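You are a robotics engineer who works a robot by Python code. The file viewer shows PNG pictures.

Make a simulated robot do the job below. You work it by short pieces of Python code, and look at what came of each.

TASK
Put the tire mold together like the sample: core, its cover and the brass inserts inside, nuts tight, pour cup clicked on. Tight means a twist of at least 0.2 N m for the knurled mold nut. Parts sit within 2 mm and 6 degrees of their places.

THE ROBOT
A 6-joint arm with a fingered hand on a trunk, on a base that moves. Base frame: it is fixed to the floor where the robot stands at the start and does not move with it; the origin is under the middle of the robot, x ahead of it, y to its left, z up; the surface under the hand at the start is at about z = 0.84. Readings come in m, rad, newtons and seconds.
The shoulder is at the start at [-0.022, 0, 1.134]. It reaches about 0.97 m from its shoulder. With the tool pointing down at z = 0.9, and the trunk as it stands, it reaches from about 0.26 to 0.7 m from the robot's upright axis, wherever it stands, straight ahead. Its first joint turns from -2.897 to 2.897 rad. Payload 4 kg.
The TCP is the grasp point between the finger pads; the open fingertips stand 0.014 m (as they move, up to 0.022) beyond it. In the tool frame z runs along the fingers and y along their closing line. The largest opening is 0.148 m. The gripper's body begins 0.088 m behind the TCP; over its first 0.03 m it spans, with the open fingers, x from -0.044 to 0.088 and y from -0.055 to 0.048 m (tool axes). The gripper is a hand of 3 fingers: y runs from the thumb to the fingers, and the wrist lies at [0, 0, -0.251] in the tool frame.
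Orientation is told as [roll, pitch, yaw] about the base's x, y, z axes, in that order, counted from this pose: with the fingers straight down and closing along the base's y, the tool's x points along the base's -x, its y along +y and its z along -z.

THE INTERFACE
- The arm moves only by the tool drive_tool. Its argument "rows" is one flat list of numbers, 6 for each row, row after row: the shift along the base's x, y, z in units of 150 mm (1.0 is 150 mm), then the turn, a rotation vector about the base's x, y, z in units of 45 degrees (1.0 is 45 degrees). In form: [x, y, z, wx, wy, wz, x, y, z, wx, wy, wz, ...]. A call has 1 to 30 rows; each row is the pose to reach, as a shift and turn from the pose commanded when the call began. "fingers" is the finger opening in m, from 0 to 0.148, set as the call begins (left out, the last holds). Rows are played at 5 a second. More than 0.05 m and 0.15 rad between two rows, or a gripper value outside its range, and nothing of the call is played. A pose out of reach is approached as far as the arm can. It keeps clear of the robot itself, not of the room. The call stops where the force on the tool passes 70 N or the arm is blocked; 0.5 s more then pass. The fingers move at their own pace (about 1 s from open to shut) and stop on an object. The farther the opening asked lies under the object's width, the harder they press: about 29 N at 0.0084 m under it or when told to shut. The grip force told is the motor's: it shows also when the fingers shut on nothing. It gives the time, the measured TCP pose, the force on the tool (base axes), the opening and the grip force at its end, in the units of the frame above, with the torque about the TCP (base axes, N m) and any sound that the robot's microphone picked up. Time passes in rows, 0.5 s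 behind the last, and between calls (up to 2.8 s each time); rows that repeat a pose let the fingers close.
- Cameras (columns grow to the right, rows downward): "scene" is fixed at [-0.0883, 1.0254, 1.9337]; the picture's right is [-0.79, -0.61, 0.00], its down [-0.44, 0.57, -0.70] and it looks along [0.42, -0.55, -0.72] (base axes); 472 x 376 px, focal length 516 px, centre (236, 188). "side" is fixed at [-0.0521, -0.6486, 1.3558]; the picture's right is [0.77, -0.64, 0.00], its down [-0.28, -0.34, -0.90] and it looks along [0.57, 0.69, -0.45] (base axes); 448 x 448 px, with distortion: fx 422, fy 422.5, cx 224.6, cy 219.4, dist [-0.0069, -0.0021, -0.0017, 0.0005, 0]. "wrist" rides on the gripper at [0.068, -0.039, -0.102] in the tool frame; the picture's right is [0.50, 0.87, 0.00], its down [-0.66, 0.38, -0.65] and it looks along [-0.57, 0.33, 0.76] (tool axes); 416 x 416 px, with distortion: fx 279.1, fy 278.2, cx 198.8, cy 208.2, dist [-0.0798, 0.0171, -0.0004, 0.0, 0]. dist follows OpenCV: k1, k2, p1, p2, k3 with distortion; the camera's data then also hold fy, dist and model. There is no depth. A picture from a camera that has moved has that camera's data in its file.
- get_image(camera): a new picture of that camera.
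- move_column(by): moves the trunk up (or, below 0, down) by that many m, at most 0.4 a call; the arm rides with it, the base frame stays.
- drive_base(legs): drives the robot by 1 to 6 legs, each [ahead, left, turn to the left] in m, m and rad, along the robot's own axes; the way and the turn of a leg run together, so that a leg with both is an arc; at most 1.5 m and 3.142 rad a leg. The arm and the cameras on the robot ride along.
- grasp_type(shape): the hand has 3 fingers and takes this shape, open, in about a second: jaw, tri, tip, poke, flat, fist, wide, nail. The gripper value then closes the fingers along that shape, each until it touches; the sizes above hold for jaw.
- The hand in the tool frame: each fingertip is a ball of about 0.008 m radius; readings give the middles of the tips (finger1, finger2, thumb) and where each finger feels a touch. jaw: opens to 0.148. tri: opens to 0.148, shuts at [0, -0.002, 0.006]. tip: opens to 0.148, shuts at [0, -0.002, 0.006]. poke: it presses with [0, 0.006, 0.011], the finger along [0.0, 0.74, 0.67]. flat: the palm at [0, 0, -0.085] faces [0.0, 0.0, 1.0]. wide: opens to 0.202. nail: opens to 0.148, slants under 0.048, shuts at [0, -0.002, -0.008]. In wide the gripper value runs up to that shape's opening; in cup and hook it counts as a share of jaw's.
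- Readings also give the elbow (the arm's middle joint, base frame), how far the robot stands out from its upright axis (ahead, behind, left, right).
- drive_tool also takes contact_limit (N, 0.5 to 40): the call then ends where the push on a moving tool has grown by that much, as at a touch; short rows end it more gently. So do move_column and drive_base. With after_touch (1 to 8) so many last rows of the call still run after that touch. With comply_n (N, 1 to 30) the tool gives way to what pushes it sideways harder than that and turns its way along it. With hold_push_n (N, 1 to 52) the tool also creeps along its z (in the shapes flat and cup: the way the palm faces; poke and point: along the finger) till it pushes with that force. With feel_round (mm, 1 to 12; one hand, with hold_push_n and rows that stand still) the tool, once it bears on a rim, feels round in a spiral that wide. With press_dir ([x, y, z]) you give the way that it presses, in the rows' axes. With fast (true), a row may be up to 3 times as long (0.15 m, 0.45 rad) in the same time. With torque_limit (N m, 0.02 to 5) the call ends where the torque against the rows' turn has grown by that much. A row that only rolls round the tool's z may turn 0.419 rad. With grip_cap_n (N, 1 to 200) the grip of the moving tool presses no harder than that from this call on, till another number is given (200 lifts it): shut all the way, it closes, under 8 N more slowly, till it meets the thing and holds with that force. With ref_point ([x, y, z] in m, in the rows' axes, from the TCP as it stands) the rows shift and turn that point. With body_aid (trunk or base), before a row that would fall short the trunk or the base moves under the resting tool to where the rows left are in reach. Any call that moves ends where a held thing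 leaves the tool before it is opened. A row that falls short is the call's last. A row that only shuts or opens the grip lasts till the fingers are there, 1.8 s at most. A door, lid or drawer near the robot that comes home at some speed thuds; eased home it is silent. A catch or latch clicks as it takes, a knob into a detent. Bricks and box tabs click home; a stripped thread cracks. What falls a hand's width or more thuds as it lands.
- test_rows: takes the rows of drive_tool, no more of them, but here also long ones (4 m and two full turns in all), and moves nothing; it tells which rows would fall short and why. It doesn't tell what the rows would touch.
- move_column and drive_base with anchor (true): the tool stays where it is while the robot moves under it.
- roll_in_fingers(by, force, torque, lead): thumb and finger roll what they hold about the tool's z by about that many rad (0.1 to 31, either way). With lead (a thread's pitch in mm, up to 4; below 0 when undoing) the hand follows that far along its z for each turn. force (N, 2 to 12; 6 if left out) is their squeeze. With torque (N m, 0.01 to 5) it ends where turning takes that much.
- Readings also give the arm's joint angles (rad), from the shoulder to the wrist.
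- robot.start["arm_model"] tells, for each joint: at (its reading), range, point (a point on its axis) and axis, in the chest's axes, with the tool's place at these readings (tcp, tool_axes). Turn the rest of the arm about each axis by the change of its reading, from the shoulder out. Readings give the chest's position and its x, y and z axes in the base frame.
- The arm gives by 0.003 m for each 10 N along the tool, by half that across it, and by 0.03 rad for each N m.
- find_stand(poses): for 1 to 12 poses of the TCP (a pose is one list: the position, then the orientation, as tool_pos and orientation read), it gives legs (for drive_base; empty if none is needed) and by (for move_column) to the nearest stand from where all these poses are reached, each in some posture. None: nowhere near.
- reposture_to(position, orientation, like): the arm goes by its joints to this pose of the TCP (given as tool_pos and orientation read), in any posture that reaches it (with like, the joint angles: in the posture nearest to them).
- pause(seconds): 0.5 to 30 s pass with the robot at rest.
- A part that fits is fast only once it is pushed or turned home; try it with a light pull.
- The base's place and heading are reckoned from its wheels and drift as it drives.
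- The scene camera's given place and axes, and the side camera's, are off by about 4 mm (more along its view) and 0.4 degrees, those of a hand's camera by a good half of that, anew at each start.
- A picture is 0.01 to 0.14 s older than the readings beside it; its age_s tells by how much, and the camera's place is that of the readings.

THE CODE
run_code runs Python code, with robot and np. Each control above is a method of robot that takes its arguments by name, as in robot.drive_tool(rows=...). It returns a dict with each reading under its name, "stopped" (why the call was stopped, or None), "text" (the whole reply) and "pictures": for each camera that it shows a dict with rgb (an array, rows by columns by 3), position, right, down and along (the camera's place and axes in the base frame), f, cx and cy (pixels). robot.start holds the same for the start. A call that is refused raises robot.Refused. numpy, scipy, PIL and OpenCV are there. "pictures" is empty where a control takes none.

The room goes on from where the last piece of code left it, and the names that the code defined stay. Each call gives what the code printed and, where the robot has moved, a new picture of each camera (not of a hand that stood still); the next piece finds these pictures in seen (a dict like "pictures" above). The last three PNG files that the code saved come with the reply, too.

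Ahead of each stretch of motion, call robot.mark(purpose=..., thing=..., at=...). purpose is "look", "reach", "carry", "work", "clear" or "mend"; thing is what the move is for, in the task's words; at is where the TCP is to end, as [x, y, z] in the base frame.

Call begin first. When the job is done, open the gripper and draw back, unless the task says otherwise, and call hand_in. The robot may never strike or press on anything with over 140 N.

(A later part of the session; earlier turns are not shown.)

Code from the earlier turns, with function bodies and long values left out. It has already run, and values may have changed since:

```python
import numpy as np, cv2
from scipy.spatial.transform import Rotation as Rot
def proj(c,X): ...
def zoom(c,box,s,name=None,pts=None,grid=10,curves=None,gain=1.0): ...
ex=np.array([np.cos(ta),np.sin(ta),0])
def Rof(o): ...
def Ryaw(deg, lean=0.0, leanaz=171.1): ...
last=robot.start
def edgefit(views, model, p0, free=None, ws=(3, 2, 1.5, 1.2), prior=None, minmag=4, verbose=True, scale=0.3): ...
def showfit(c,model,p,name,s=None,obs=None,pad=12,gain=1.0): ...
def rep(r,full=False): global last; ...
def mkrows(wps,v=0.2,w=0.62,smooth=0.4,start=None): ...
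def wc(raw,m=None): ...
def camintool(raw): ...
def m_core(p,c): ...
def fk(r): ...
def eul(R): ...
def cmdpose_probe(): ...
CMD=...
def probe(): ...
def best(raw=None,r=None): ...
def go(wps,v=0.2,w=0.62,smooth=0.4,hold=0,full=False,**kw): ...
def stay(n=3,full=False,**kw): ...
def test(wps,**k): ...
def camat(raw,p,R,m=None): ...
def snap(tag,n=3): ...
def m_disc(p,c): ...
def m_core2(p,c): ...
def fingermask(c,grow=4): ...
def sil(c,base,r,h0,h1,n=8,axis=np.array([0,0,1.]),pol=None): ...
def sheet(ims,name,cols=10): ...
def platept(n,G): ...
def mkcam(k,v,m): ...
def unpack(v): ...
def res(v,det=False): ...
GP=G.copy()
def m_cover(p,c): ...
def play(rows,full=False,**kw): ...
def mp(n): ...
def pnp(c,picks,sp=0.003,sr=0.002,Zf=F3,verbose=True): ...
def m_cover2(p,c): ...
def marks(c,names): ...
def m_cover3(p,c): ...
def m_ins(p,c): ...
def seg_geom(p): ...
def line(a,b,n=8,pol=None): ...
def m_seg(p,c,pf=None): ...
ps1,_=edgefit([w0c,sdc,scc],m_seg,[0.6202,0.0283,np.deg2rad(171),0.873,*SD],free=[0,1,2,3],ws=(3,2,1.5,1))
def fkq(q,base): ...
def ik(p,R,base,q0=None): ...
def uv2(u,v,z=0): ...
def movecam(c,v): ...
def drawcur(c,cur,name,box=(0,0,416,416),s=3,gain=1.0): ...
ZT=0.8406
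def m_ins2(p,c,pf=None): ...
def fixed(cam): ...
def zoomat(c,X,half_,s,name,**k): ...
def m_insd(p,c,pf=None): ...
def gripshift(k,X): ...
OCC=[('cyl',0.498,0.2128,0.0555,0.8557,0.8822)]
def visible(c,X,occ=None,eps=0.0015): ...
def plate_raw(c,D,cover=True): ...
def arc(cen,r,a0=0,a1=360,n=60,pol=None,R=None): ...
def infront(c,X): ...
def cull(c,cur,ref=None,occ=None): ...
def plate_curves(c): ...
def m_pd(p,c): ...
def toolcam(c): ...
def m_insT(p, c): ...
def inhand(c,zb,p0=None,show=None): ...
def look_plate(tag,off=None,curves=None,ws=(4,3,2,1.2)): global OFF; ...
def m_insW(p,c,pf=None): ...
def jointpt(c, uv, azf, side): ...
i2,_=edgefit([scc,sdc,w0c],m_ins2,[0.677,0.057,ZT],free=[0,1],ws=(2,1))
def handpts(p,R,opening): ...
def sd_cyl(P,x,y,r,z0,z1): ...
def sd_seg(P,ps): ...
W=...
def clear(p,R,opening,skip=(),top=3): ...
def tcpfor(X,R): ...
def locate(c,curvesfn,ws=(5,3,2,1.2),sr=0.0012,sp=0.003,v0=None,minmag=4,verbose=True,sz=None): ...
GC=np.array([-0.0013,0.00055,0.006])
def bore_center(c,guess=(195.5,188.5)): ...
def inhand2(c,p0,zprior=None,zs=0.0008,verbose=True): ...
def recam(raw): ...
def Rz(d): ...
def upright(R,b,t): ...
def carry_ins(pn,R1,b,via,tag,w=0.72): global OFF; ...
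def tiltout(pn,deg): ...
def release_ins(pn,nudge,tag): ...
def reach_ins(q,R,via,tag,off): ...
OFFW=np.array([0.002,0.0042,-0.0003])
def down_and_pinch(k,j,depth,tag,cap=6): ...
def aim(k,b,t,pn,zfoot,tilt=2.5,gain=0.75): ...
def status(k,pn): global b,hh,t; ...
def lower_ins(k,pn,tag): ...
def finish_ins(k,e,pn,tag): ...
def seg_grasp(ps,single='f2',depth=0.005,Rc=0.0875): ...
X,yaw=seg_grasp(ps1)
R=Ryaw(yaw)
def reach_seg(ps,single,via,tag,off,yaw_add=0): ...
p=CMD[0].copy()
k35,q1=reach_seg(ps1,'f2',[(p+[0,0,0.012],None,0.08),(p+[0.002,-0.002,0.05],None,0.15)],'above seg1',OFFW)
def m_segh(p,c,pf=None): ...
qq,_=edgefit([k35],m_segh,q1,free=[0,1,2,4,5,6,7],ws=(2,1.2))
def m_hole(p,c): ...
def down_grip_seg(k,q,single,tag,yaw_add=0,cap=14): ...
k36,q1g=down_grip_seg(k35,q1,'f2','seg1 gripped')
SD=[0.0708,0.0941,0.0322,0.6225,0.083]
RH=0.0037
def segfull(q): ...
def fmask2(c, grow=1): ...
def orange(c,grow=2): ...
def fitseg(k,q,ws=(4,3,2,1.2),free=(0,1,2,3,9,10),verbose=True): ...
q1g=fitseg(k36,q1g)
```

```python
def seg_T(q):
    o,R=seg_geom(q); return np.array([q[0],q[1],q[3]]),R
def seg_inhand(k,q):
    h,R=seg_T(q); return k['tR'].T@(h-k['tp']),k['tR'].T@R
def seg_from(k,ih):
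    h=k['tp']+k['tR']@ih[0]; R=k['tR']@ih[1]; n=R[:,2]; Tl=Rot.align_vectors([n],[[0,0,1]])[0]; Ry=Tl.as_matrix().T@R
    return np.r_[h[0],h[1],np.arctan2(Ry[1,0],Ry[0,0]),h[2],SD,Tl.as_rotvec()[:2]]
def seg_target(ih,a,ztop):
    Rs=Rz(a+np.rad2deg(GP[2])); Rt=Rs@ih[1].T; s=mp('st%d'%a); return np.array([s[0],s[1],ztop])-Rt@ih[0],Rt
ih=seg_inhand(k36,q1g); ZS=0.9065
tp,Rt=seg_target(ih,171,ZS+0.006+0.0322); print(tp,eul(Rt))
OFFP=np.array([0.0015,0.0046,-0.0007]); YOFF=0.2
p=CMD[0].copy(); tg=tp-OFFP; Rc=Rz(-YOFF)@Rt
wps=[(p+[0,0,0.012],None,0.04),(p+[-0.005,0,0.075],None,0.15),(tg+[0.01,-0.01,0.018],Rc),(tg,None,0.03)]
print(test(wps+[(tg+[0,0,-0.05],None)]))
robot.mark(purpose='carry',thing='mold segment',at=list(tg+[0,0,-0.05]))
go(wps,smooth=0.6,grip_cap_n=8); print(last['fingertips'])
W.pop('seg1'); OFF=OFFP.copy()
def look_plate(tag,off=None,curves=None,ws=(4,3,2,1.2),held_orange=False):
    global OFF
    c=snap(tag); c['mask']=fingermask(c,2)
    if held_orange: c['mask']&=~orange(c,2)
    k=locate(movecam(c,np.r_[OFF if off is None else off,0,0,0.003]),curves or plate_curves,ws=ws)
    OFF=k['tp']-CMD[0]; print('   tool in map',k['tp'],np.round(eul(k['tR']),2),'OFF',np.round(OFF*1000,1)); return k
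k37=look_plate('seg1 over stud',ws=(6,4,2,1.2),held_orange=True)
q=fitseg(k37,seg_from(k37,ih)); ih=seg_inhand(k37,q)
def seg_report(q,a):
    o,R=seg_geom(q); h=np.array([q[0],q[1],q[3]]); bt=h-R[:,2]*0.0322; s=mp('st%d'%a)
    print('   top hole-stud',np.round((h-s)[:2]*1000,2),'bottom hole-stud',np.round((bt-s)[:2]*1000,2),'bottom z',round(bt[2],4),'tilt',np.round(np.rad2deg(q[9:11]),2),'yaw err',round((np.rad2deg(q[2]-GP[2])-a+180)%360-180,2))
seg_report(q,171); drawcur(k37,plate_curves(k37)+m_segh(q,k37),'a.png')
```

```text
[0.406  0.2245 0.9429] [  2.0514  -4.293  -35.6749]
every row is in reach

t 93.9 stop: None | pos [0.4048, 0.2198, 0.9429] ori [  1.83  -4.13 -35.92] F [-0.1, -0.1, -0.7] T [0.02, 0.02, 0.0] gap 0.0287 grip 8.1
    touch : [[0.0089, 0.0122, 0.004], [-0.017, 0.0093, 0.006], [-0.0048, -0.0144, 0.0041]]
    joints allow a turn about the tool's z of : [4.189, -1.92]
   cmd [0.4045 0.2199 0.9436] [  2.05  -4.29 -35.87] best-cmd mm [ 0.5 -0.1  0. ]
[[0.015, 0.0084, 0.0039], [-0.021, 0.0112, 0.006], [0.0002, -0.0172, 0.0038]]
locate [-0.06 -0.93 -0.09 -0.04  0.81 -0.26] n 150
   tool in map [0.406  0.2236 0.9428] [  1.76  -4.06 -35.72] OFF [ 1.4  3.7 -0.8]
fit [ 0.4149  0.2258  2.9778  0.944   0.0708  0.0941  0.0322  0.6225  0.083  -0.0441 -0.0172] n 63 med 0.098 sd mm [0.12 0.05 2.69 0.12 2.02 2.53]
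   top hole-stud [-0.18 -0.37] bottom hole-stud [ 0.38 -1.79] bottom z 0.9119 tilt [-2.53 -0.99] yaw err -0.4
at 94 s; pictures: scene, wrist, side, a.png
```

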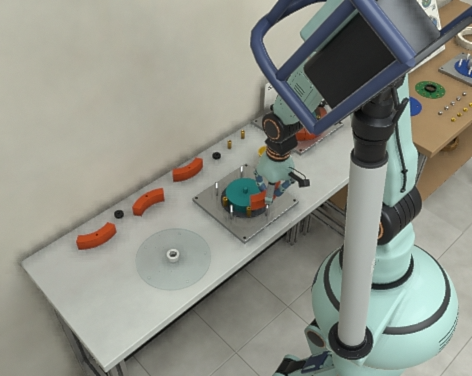

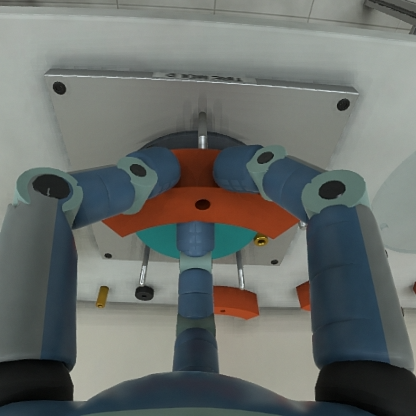

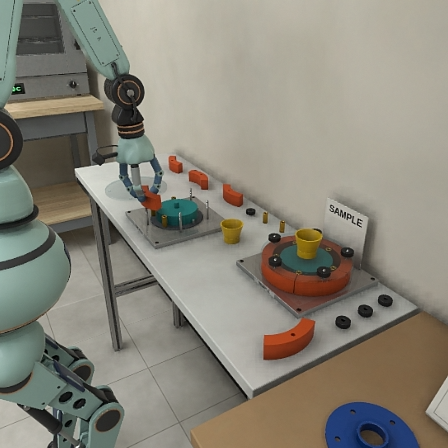

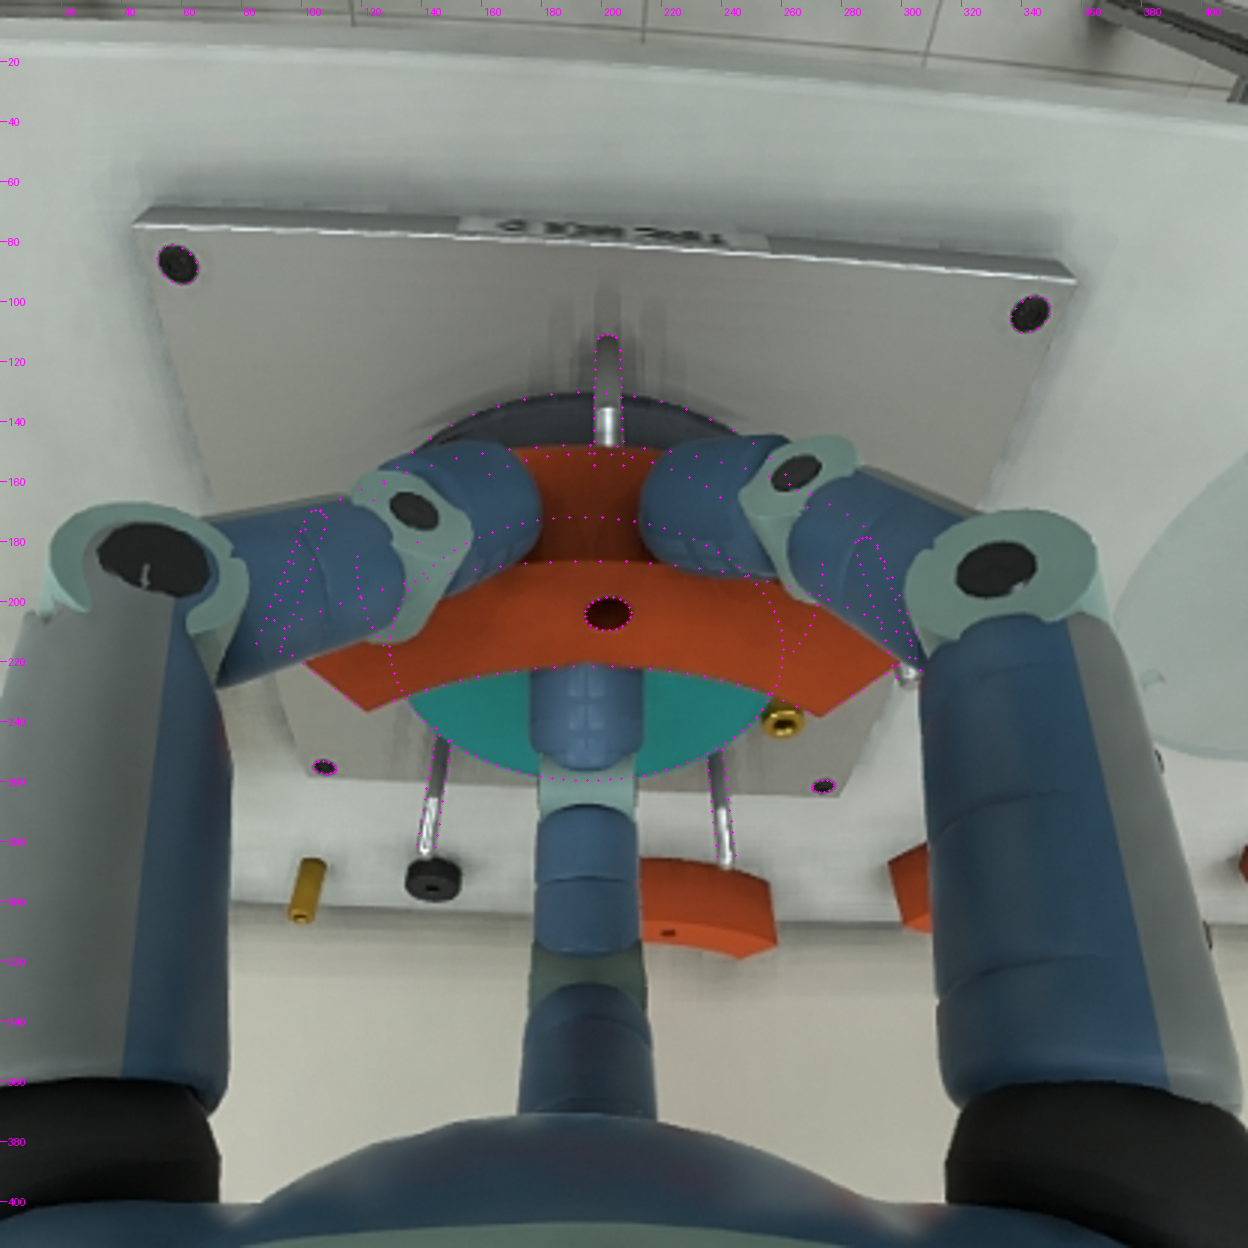

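```python
def seg_move(k,ih,a,zbot,gain=0.85):
    tp,Rt=seg_target(ih,a,zbot+0.0322); dR=Rt@k['tR'].T; d=tp-k['tp']
    q=seg_from(k,ih); o,R=seg_geom(q); bt=np.array([q[0],q[1],q[3]])-R[:,2]*0.0322; err=(mp('st%d'%a)-bt)[:2]; d[:2]-=(1-gain)*err
    return CMD[0]+d,dR@CMD[1]
def seg_look(tag,a,fix=False):
    global ih
    k=look_plate(tag,held_orange=True); q=fitseg(k,seg_from(k,ih)); ih=seg_inhand(k,q); seg_report(q,a)
    return k,q
pt,Rt=seg_move(k37,ih,171,ZS+0.002)
go([(pt,Rt)],v=0.012,w=0.12,smooth=0.4)
k38,q=seg_look('seg1 low',171)
s_=fixed('side'); qs=fitseg(s_,q,ws=(2,1.2),free=(0,1,2,9,10)); print('side cam tilt',np.rad2deg(qs[9:11]),np.rad2deg(qs[2]))
u,v=proj(s_,[q[0],q[1],q[3]-0.016])[0]
sheet([drawcur(k38,m_segh(q,k38)+plate_curves(k38),None,box=(90,100,310,260),s=4,gain=1.3),drawcur(s_,m_segh(q,s_),None,box=(u-28,v-28,u+28,v+28),s=11)],'a.png',2)
```

```text
t 95.2 stop: None | pos [0.4055, 0.2198, 0.9399] ori [  3.27  -2.06 -35.41] F [0.6, 0.4, -1.2] T [0.0, 0.03, 0.0] gap 0.0293 grip 7.5
    touch : [[0.0106, 0.0124, 0.004], [-0.0156, 0.0085, 0.0055], [-0.0046, -0.0139, 0.004]]
    joints allow a turn about the tool's z of : [4.363, -1.745]
   cmd [0.4047 0.22   0.9403] [  3.52  -2.01 -35.56] best-cmd mm [ 1.3 -0.1  0.1]
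locate [ 0.82  0.29 -0.54 -0.12  1.13  0.13] n 150
   tool in map [0.407 0.224 0.939] [  3.23  -1.99 -35.25] OFF [ 2.3  4.  -1.3]
fit [ 0.4158  0.2262  2.9906  0.9402  0.0708  0.0941  0.0322  0.6225  0.083  -0.0003 -0.0061] n 64 med 0.091 sd mm [0.1  0.05 2.64 0.11 1.97 2.36]
   top hole-stud [0.73 0.04] bottom hole-stud [0.93 0.03] bottom z 0.908 tilt [-0.02 -0.35] yaw err 0.34
fit [ 0.4164  0.2258  2.9519  0.9402  0.0708  0.0941  0.0322  0.6225  0.083  -0.0096 -0.0084] n 90 med 0.199 sd mm [ 0.31  0.41  6.45  6.22 12.62]
side cam tilt [-0.5524 -0.483 ] 169.13103185200788
at 95 s; pictures: scene, wrist, side, a.png
```

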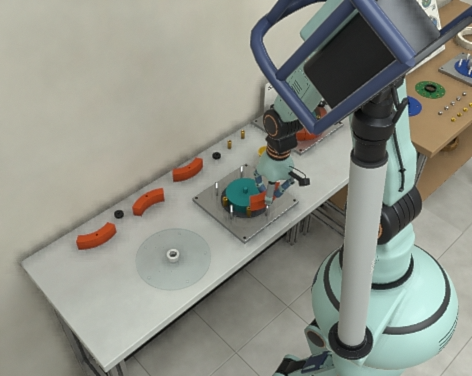

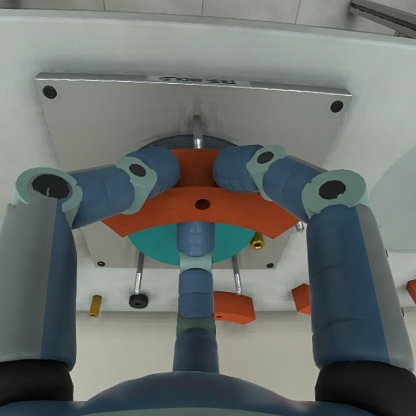

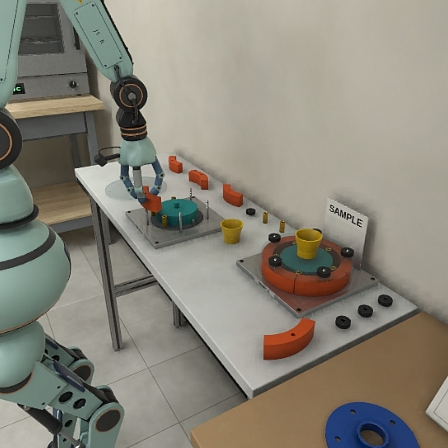

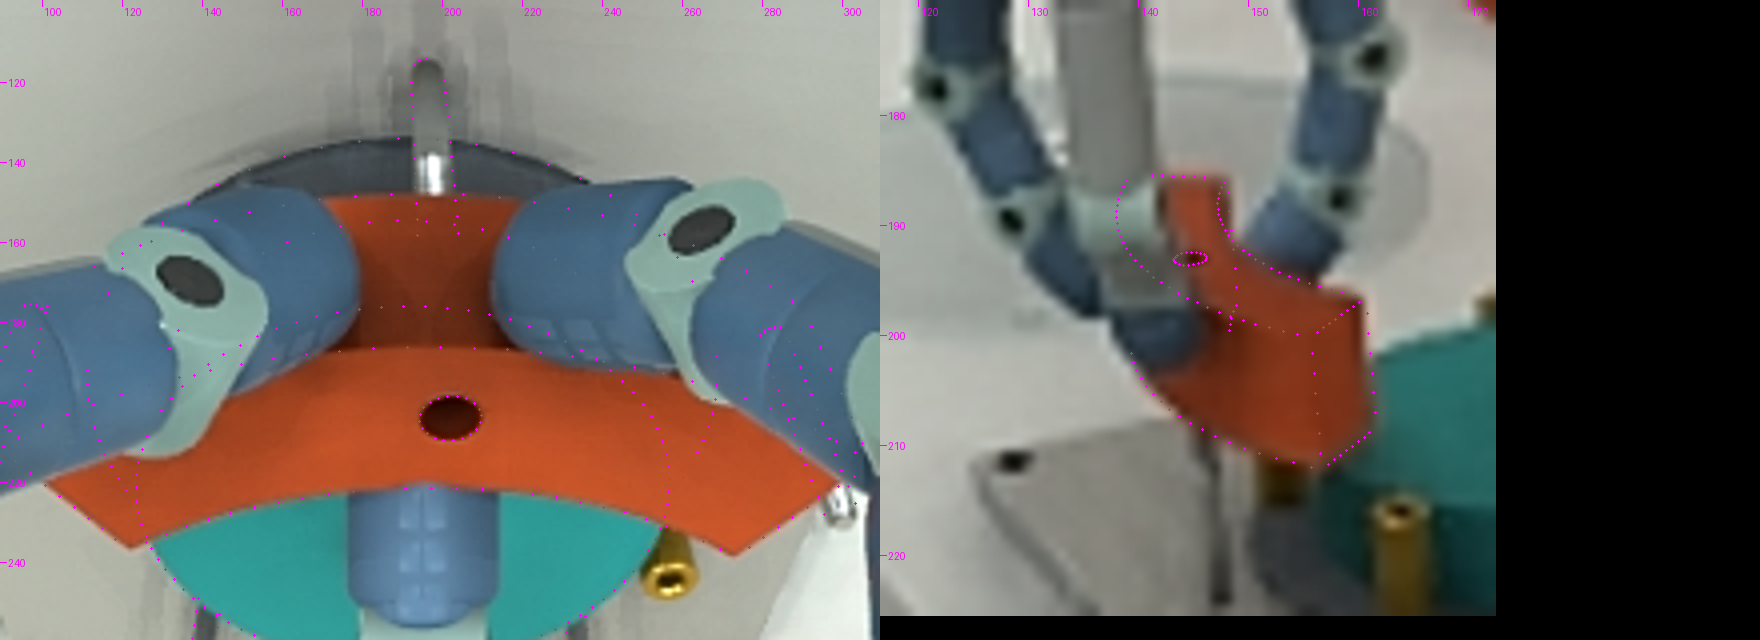

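```python
R_=Rz(-0.3)@CMD[1]
go([(CMD[0]+[-0.0007,0,-0.001],R_,0.005),(CMD[0]+[-0.0007,0,-0.008],None,0.012),(CMD[0]+[-0.0007,0,-0.049],None,0.025)],smooth=0.2,contact_limit=4)
k39,q=seg_look('seg1 down',171); print(clear(k39['tp'],k39['tR'],0.03,skip=('table',)))
drawcur(k39,m_segh(q,k39)+plate_curves(k39),'a.png',box=(40,60,360,300),s=4,gain=1.3)
```

```text
t 98.3 stop: None | pos [0.4043, 0.2203, 0.8913] ori [  3.27  -2.01 -35.87] F [-0.1, 0.4, -0.6] T [0.02, 0.01, -0.01] gap 0.0294 grip 7.8
    touch : [[0.0101, 0.0121, 0.0042], [-0.016, 0.0081, 0.0047], [-0.0054, -0.0144, 0.0043]]
    joints allow a turn about the tool's z of : [4.538, -1.571]
   cmd [0.404  0.22   0.8913] [  3.52  -2.01 -35.86] best-cmd mm [1.1 0.  0.6]
locate [ 0.24 -0.22  0.29 -0.65  0.1   2.62] n 185
   tool in map [0.4065 0.2238 0.8903] [  3.17  -2.01 -35.6 ] OFF [ 2.5  3.7 -1. ]
fit [ 0.4152  0.226   2.9821  0.8917  0.0708  0.0941  0.0322  0.6225  0.083  -0.0069 -0.0098] n 55 med 0.135 sd mm [0.13 0.08 3.48 0.14 2.81 2.56]
   top hole-stud [ 0.11 -0.18] bottom hole-stud [ 0.42 -0.4 ] bottom z 0.8595 tilt [-0.4  -0.56] yaw err -0.15
[(2.6, 'core', 'f2'), (4.3, 'st171', 'f2'), (22.2, 'in207', 'f2')]
at 98 s; pictures: scene, wrist, side, a.png
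```

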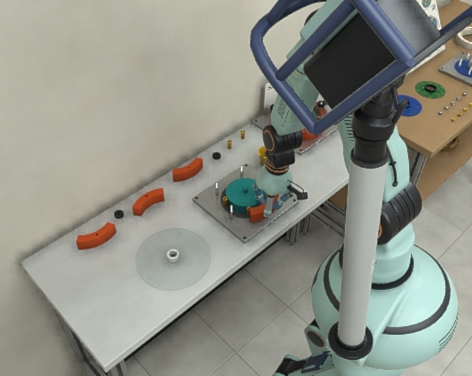

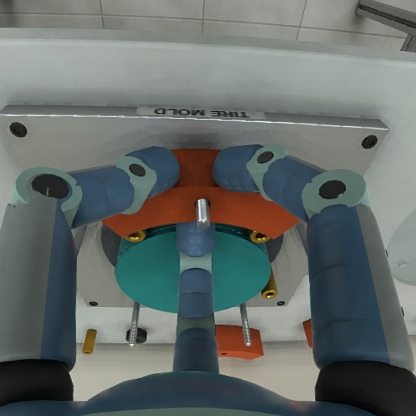

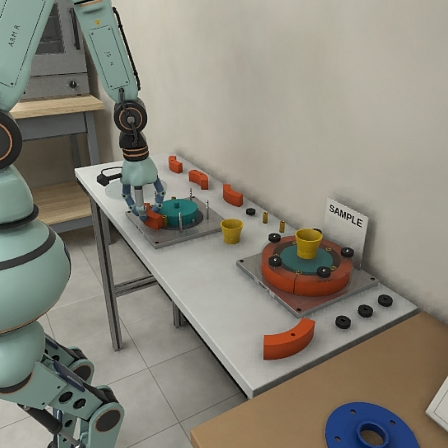

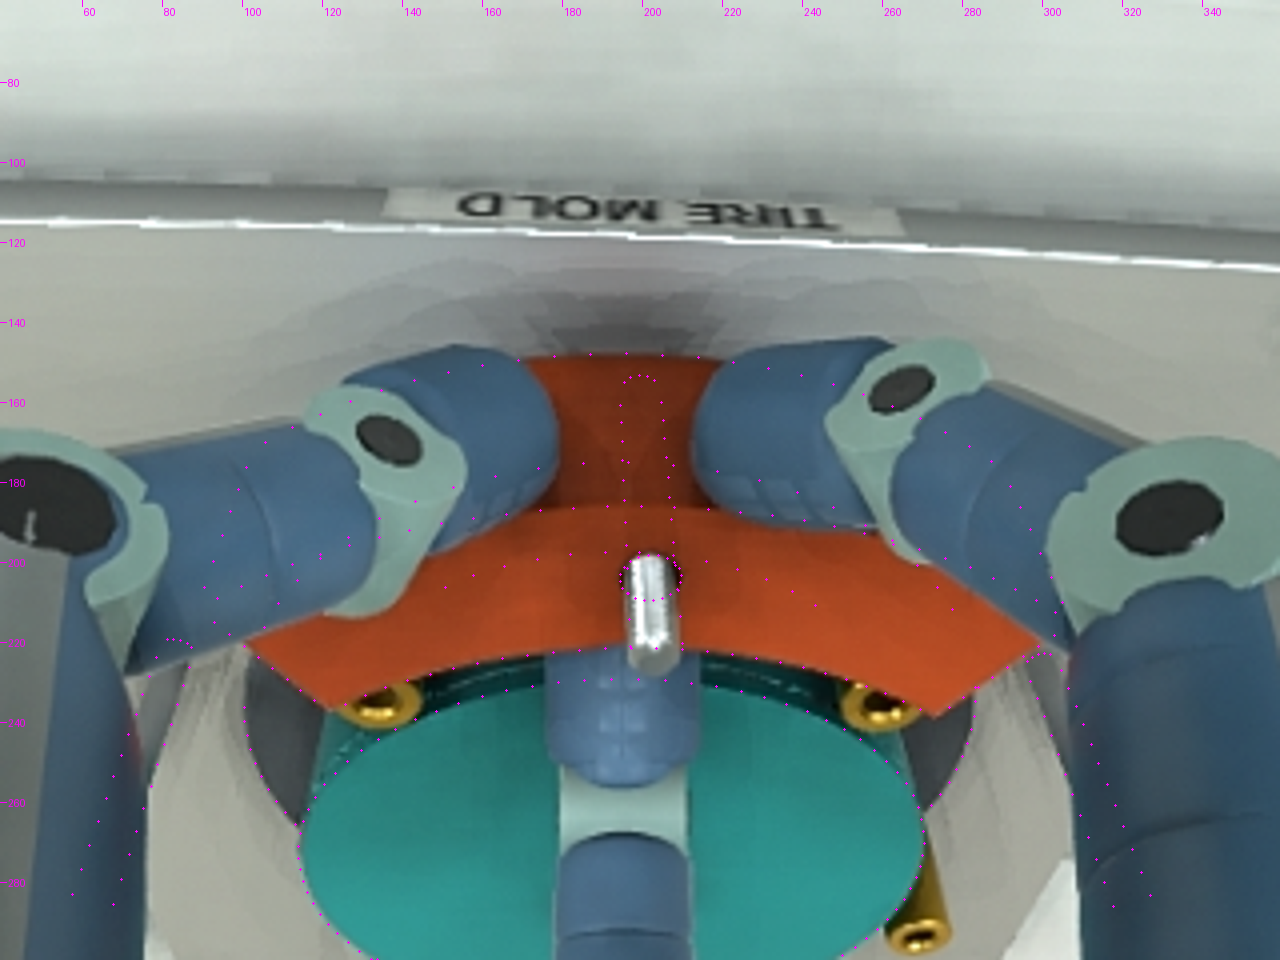

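```python
go([(CMD[0]+[-0.0004,0.0002,-0.008],None)],v=0.012,smooth=0.2,contact_limit=4)
k40,q=seg_look('seg1 down2',171); print(clear(k40['tp'],k40['tR'],0.03,skip=('table',)))
```

```text
t 100.0 stop: stopped in row 5: the force on the tool changed by as much as was asked; the commanded pose now lies on the row's line, as far along as the tool got | pos [0.4047, 0.2188, 0.8851] ori [  3.32  -2.01 -35.87] F [-0.3, -0.5, 1.5] T [-0.03, -0.01, -0.02] gap 0.0292 grip 7.9
    touch : [[0.0099, 0.0112, 0.0045], [-0.0165, 0.0099, 0.0046], [-0.0042, -0.0136, 0.004]]
    joints allow a turn about the tool's z of : [4.538, -1.571]
    stopped in row 5 : the force on the tool changed by as much as was asked; the commanded pose now lies on the row's line, as far along as the tool got
   cmd [0.4037 0.2202 0.8846] [  3.52  -2.01 -35.86] best-cmd mm [ 1.3 -1.   0.6]
locate [-0.15 -0.21 -0.15 -0.28  0.36  1.89] n 187
   tool in map [0.4061 0.2237 0.8834] [  3.26  -2.06 -35.65] OFF [ 2.4  3.5 -1.2]
fit [ 0.4146  0.2273  2.9448  0.8851  0.0708  0.0941  0.0322  0.6225  0.083  -0.0394 -0.0145] n 51 med 0.116 sd mm [0.12 0.1  3.96 0.13 3.18 2.91]
   top hole-stud [-0.51  1.16] bottom hole-stud [-0.04 -0.11] bottom z 0.853 tilt [-2.26 -0.83] yaw err -2.29
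[(-1.3, 'core', 'f2'), (3.9, 'st171', 'f2'), (20.5, 'in207', 'f2')]
at 100 s; pictures: scene, wrist, side
```

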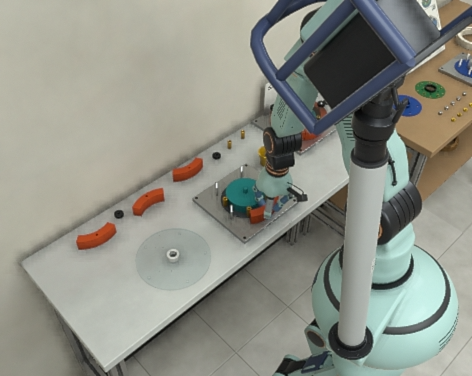

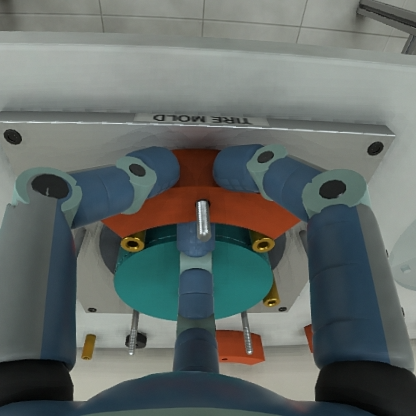

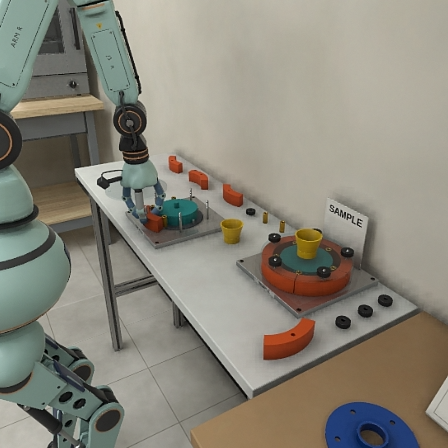

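```python
a_=k39['rgb'].astype(float); b_=k40['rgb'].astype(float); b_*=a_[200:215,140:180].mean()/b_[200:215,140:180].mean()
im=np.stack([a_[...,0],b_[...,0],b_[...,0]],-1).clip(0,255).astype(np.uint8)
sheet([zoom(im,(90,135,310,260),5),zoom(k40,(90,135,310,260),5,gain=1.3)],'a.png',1)
def fitseg(k,q,ws=(4,3,2,1.2),free=(0,1,2,3,9,10),verbose=True,hole=True):
    k2=dict(k); k2['mask']=fmask2(k)&orange(k,3)
    q,obs=edgefit([k2],m_segh if hole else m_seg,segfull(q),free=list(free),ws=ws,minmag=2,verbose=verbose); return q
q39=fitseg(k39,seg_from(k39,seg_inhand(k38,fitseg(k38,np.r_[0.4158,0.2262,2.9906,0.9402],verbose=False))),hole=False,ws=(2,1.2)); seg_report(q39,171)
q40=fitseg(k40,seg_from(k40,seg_inhand(k39,q39)),hole=False,ws=(2,1.2)); seg_report(q40,171)
```

```text
fit [ 0.4152  0.2262  2.973   0.8917  0.0708  0.0941  0.0322  0.6225  0.083  -0.0136 -0.0098] n 43 med 0.099 sd mm [ 0.14  0.53 16.35  0.15 13.05  3.15]
   top hole-stud [0.14 0.09] bottom hole-stud [ 0.46 -0.35] bottom z 0.8595 tilt [-0.78 -0.56] yaw err -0.67
fit [ 0.4146  0.2267  2.9633  0.8851  0.0708  0.0941  0.0322  0.6225  0.083  -0.0241 -0.0152] n 43 med 0.094 sd mm [ 0.12  0.45 14.    0.13 11.36  3.24]
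   top hole-stud [-0.5   0.58] bottom hole-stud [-0.01 -0.19] bottom z 0.8529 tilt [-1.38 -0.87] yaw err -1.23
at 100 s; pictures: a.png
```

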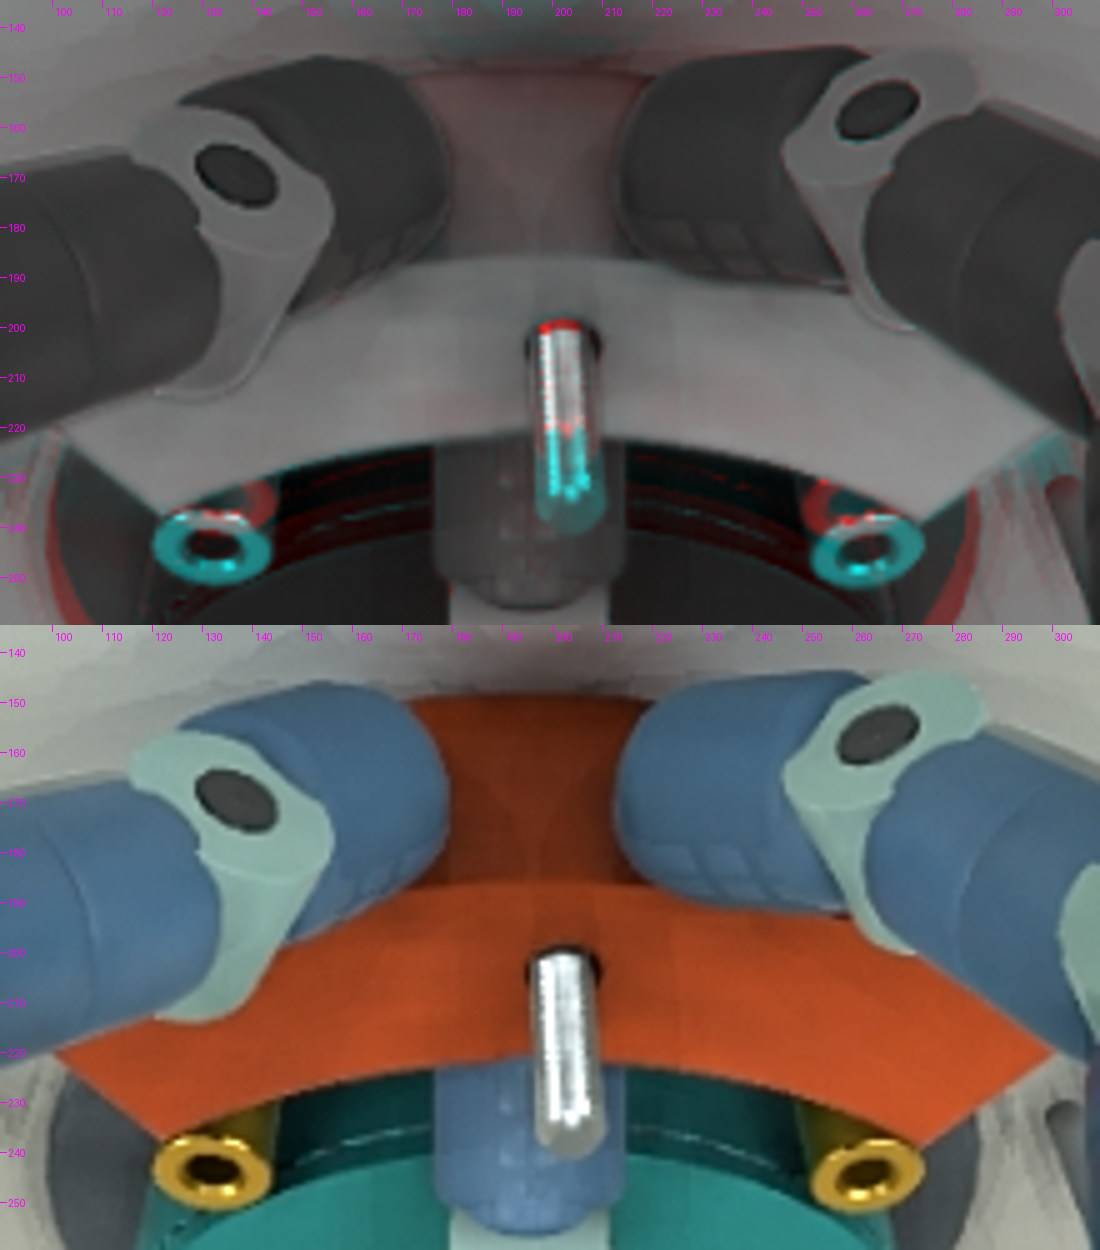

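```python
def seg_nom(a): s=mp('st%d'%a); return np.r_[s[0],s[1],np.deg2rad(a)+GP[2],GP[8]+0.0322,SD,0,0]
def release_seg(a,tag,lat=(0,0)):
    robot.mark(purpose='clear',thing='mold segment',at=list(CMD[0]+[0,0,0.05]))
    rows=np.zeros((7,6)); rows[:,2]=np.array([0.0005,0.003,0.008,0.02,0.036,0.047,0.05])/0.15; rows[:,:2]=np.outer([0,0,0,0,0.4,0.8,1],lat)/0.15
    play(rows,fingers=0.039)
    W['sg%d'%a]=('seg',seg_nom(a)); OCC.append(('seg',seg_nom(a)))
    k=look_plate(tag,held_orange=True); q=fitseg(k,seg_nom(a),hole=False,ws=(3,2,1.2),free=(0,1,2,3)); seg_report(q,a)
    drawcur(k,m_seg(seg_nom(a),k),'a.png',box=(40,60,360,300),s=4,gain=1.3); return k,q
k41,q=release_seg(171,'seg1 placed')
```

```text
t 102.4 stop: None | pos [0.4045, 0.2208, 0.9351] ori [  3.27  -2.06 -35.92] F [-0.2, 0.5, 0.4] T [0.04, 0.0, -0.02] gap 0.0399 grip 0.1
    joints allow a turn about the tool's z of : [4.363, -1.745]
   cmd [0.4037 0.2202 0.9346] [  3.52  -2.01 -35.86] best-cmd mm [ 0.8 -0.   0.8]
locate [-0.26 -0.55  0.69 -0.24 -0.82  1.65] n 206
   tool in map [0.4058 0.2232 0.9341] [  3.24  -2.08 -35.68] OFF [ 2.1  3.  -0.5]
fit [0.4143 0.2268 2.9633 0.8844 0.0708 0.0941 0.0322 0.6225 0.083  0.     0.    ] n 55 med 0.082 sd mm [0.13 0.22 3.33 0.28]
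   top hole-stud [-0.82  0.64] bottom hole-stud [-0.82  0.64] bottom z 0.8522 tilt [0. 0.] yaw err -1.23
at 102 s; pictures: scene, wrist, side, a.png
```

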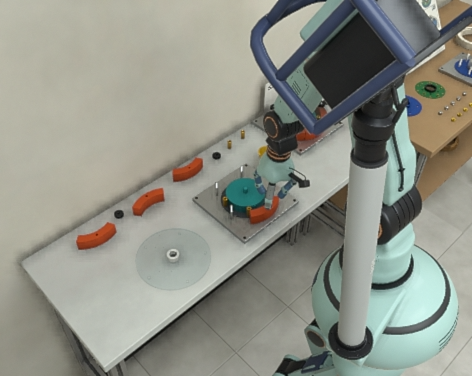

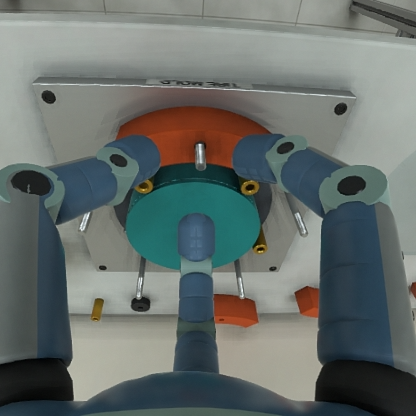

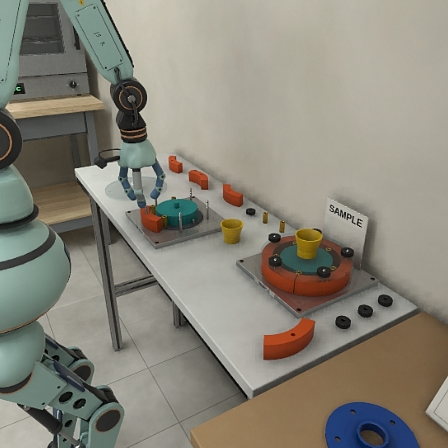

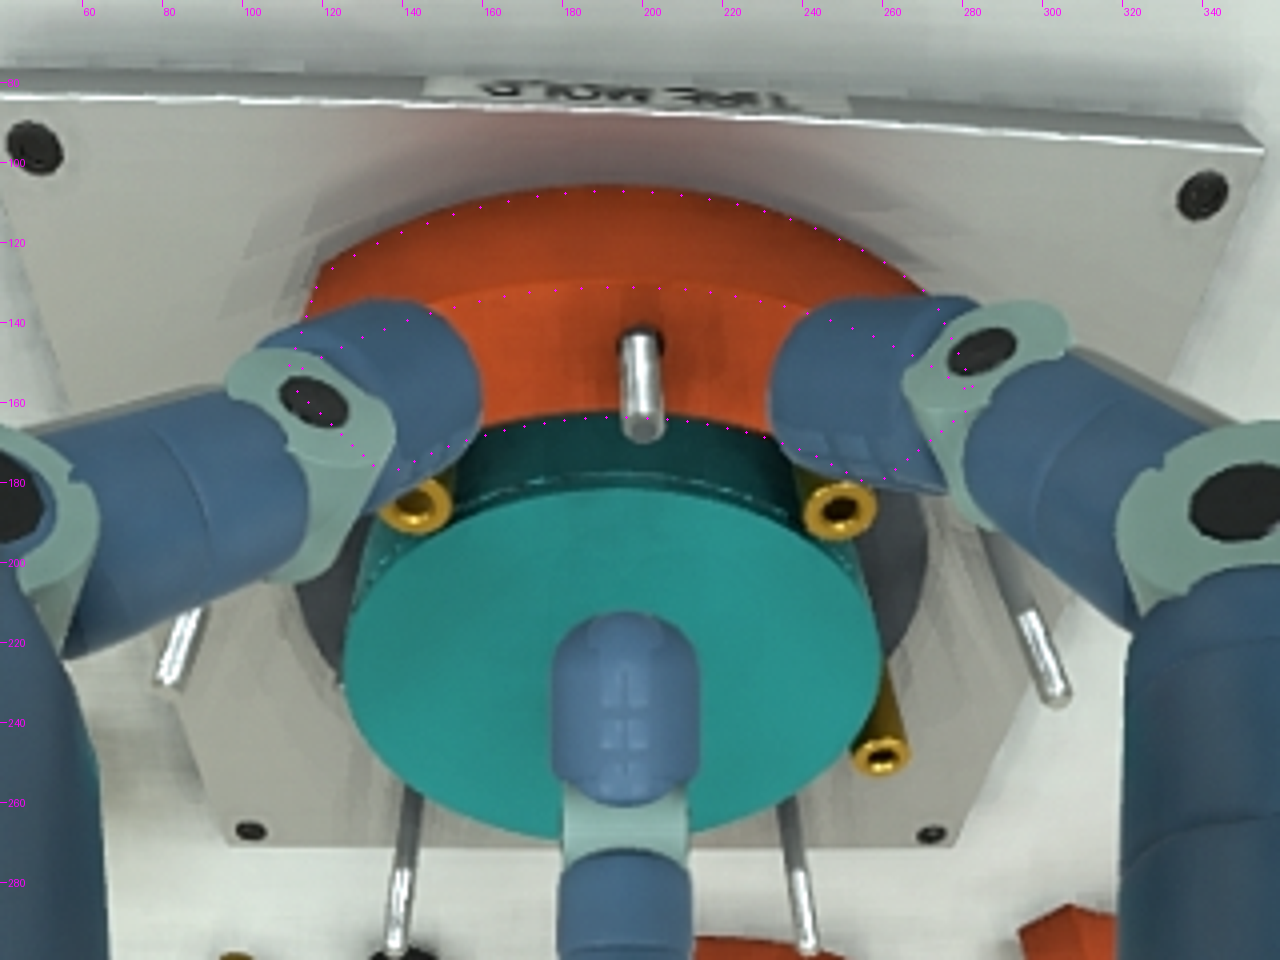

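```python
R=Ryaw(19); print(clear(tcpfor([i2[0],i2[1],ZT+0.0255],R),R,0.021,skip=('ins2','table')))
p=CMD[0].copy()
k42,j2=reach_ins(i2,R,[(p+[0.02,-0.012,0.014],None),([0.62,0.08,0.945],Ryaw(10))],'above ins2',OFFW)
assert np.abs(gripshift(k42,[j2[0],j2[1],ZT])[:2]).max()<0.004
hh,b,t=down_and_pinch(k42,j2,0.0033,'at ins2')
```

```text
[(9.5, 'wall', 'body'), (22.2, 'ins1', 'th'), (27.1, 'nutD', 'f2')]
t 105.4 stop: None | pos [0.6725, 0.0509, 0.8981] ori [ 0.    0.23 19.02] F [-0.8, 0.3, -0.7] T [0.0, 0.01, 0.0] gap 0.0196 grip 0.0
    joints allow a turn about the tool's z of : [5.236, -0.698]
   cmd [0.6736 0.0526 0.8981] [ 0.  0. 19.] best-cmd mm [ 0.2 -1.3  0.5]
fit [0.6758 0.0603 0.8406] n 53 med 0.188 sd mm [0.05 0.04]
shift [-0.0007  0.0026 -0.026 ] tips [[0.0155, 0.0097, 0.0062], [-0.0151, 0.0091, 0.0056], [0.0009, -0.0182, 0.0062]]
t 106.9 stop: None | pos [0.6726, 0.0546, 0.8729] ori [ 0.    0.23 19.02] F [0.9, 0.1, 0.0] T [0.01, 0.0, 0.02] gap 0.0196 grip 0.0
    joints allow a turn about the tool's z of : [5.236, -0.698]
   cmd [0.6729 0.0548 0.8723] [ 0.  0. 19.] best-cmd mm [ 0.4 -0.4  1.1]
fit [0.6747 0.059  0.8406] n 50 med 0.199 sd mm [0.04 0.05]
left [-1.22 -0.94 -0.  ] bore [196.0212 183.4328]
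t 108.0 stop: None | pos [0.6706, 0.0551, 0.8739] ori [ 0.    0.23 19.02] F [-0.4, -0.2, -0.2] T [-0.03, 0.0, 0.0] gap 0.0079 grip 3.3
    mean force : [-0.26, 0.04, 0.35]
    touch : [[0.0051, 0.0032, 0.0057], [-0.0059, 0.002, 0.0056], [0.0001, -0.0057, 0.0058]]
    joints allow a turn about the tool's z of : [5.236, -0.698]
   cmd [0.6721 0.0542 0.8723] [ 0.  0. 19.] best-cmd mm [-0.1  0.6  1.2]
foot in tool [-0.001   0.0004  0.0314]
   foot [-0.8   1.09 31.6 ] top [-1.23  0.73  2.91] res [-0.  -0.  -0.2 -0.   0.3  0.5] bore px [196.  186.5]
at 108 s; pictures: scene, wrist, side, a.png
```

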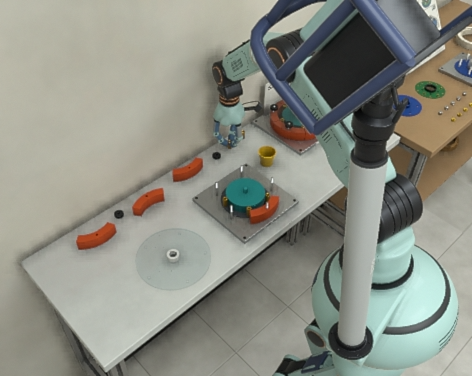

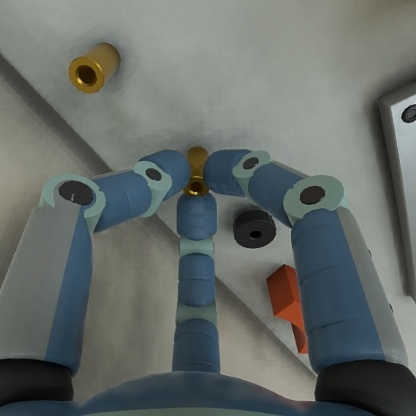

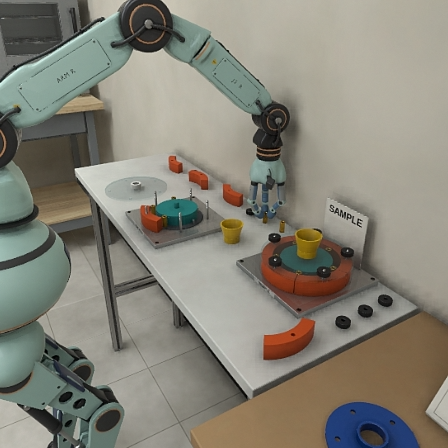

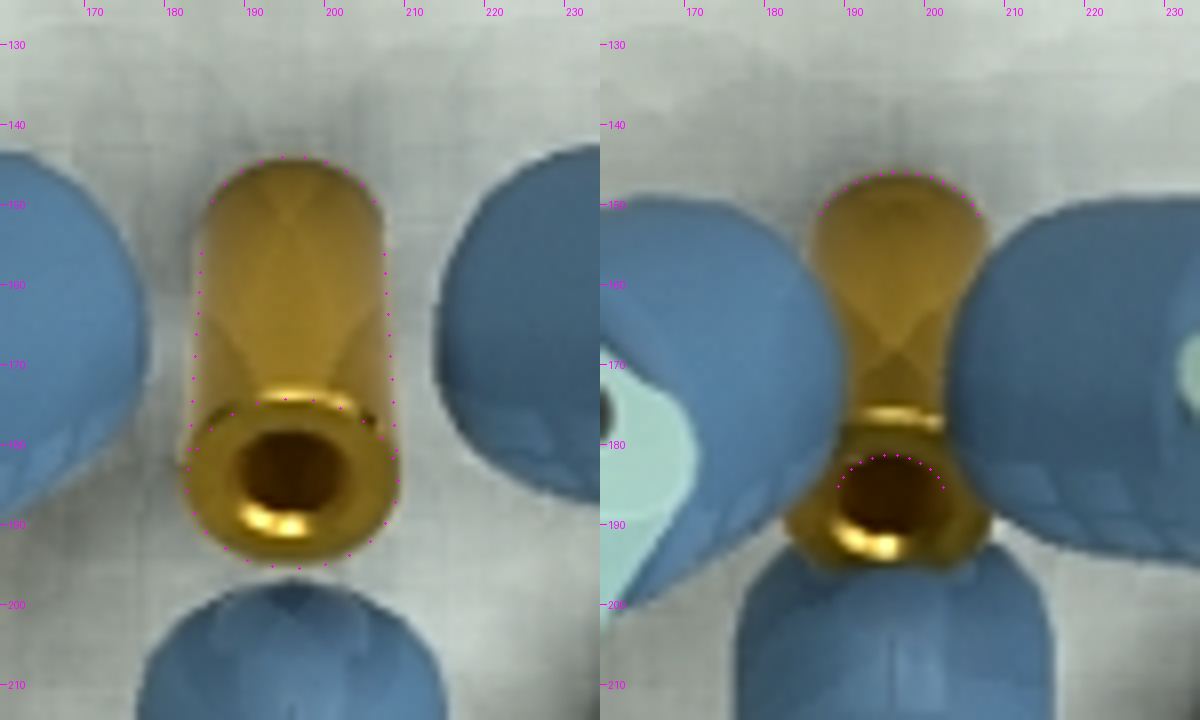

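```python
W.pop('ins2',None); OFFP=np.array([0.0018,0.0042,-0.0007])
def look_plate(tag,off=None,curves=None,ws=(4,3,2,1.2),held_orange=True):
    global OFF
    c=snap(tag); c['mask']=fingermask(c,2)
    if held_orange: c['mask']&=~orange(c,2)
    k=locate(movecam(c,np.r_[OFF if off is None else off,0,0,0.003]),curves or plate_curves,ws=ws)
    OFF=k['tp']-CMD[0]; print('   tool in map',k['tp'],np.round(eul(k['tR']),2),'OFF',np.round(OFF*1000,1)); return k
pn='pin279'; R1=tiltout(pn,2.5)@Rz(-10)@CMD[1]; p=CMD[0].copy()
k43=carry_ins(pn,R1,b,[(p+[0,0,0.012],None,0.04),(p+[-0.012,0.003,0.068],None,0.15)],'ins2 over pin')
e=status(k43,pn); assert np.abs(e[:2]).max()<0.005
k44,e=lower_ins(k43,pn,'ins2 low')
```

```text
t 111.0 stop: None | pos [0.5045, 0.1448, 0.9216] ori [ 2.69 -0.06  9.28] F [0.3, 0.2, 0.2] T [0.02, -0.01, 0.03] gap 0.0079 grip 5.4
    touch : [[0.0064, 0.0031, 0.0059], [-0.005, 0.0029, 0.0056], [0.0001, -0.0063, 0.0058]]
    joints allow a turn about the tool's z of : [5.061, -0.873]
   cmd [0.5047 0.1442 0.9217] [2.5 0.  9. ] best-cmd mm [-0.5  0.5  0.3]
locate [-1.34 -0.7   0.24  0.05 -0.41  1.34] n 190
   tool in map [0.5051 0.1477 0.9213] [2.71 0.01 9.53] OFF [ 0.5  3.5 -0.5]
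   foot [-1.29  1.17 31.9 ] top [-1.26  0.57  3.21] res [-0.  -0.  -0.1 -0.   0.1  0.2] bore px [195.6 186.1]
need [  0.92   0.4  -22.63] axis [ 0.0103 -0.0677  0.9977] [(22.8, 'st243', 'f1'), (25.0, 'core', 'f2'), (26.5, 'st315', 'f2')]
t 112.4 stop: None | pos [0.505, 0.1452, 0.9052] ori [2.58 0.   9.11] F [-0.3, 0.8, -1.3] T [0.0, -0.06, -0.01] gap 0.0079 grip 6.0
    touch : [[0.0041, 0.0028, 0.0065], [-0.0066, 0.0019, 0.0062], [-0.0013, -0.0062, 0.0066]]
    joints allow a turn about the tool's z of : [5.061, -0.698]
   cmd [0.5054 0.1445 0.9035] [2.5 0.  9. ] best-cmd mm [-0.2  0.3  1.4]
locate [ 0.99 -0.17 -0.03  0.58  0.34  1.46] n 182
   tool in map [0.5068 0.1478 0.903 ] [ 2.67 -0.02  9.45] OFF [ 1.4  3.3 -0.5]
   foot [-0.89  0.83 31.54] top [-1.33  0.56  2.84] res [-0.  -0.  -0.  -0.   0.   0.1] bore px [195.5 186.6]
need [-0.44  0.71 -4.69] axis [ 0.0242 -0.0529  0.9983] [(7.2, 'core', 'f2'), (15.1, 'st243', 'f1'), (16.4, 'st315', 'f2')]
at 112 s; pictures: scene, wrist, side, a.png
```

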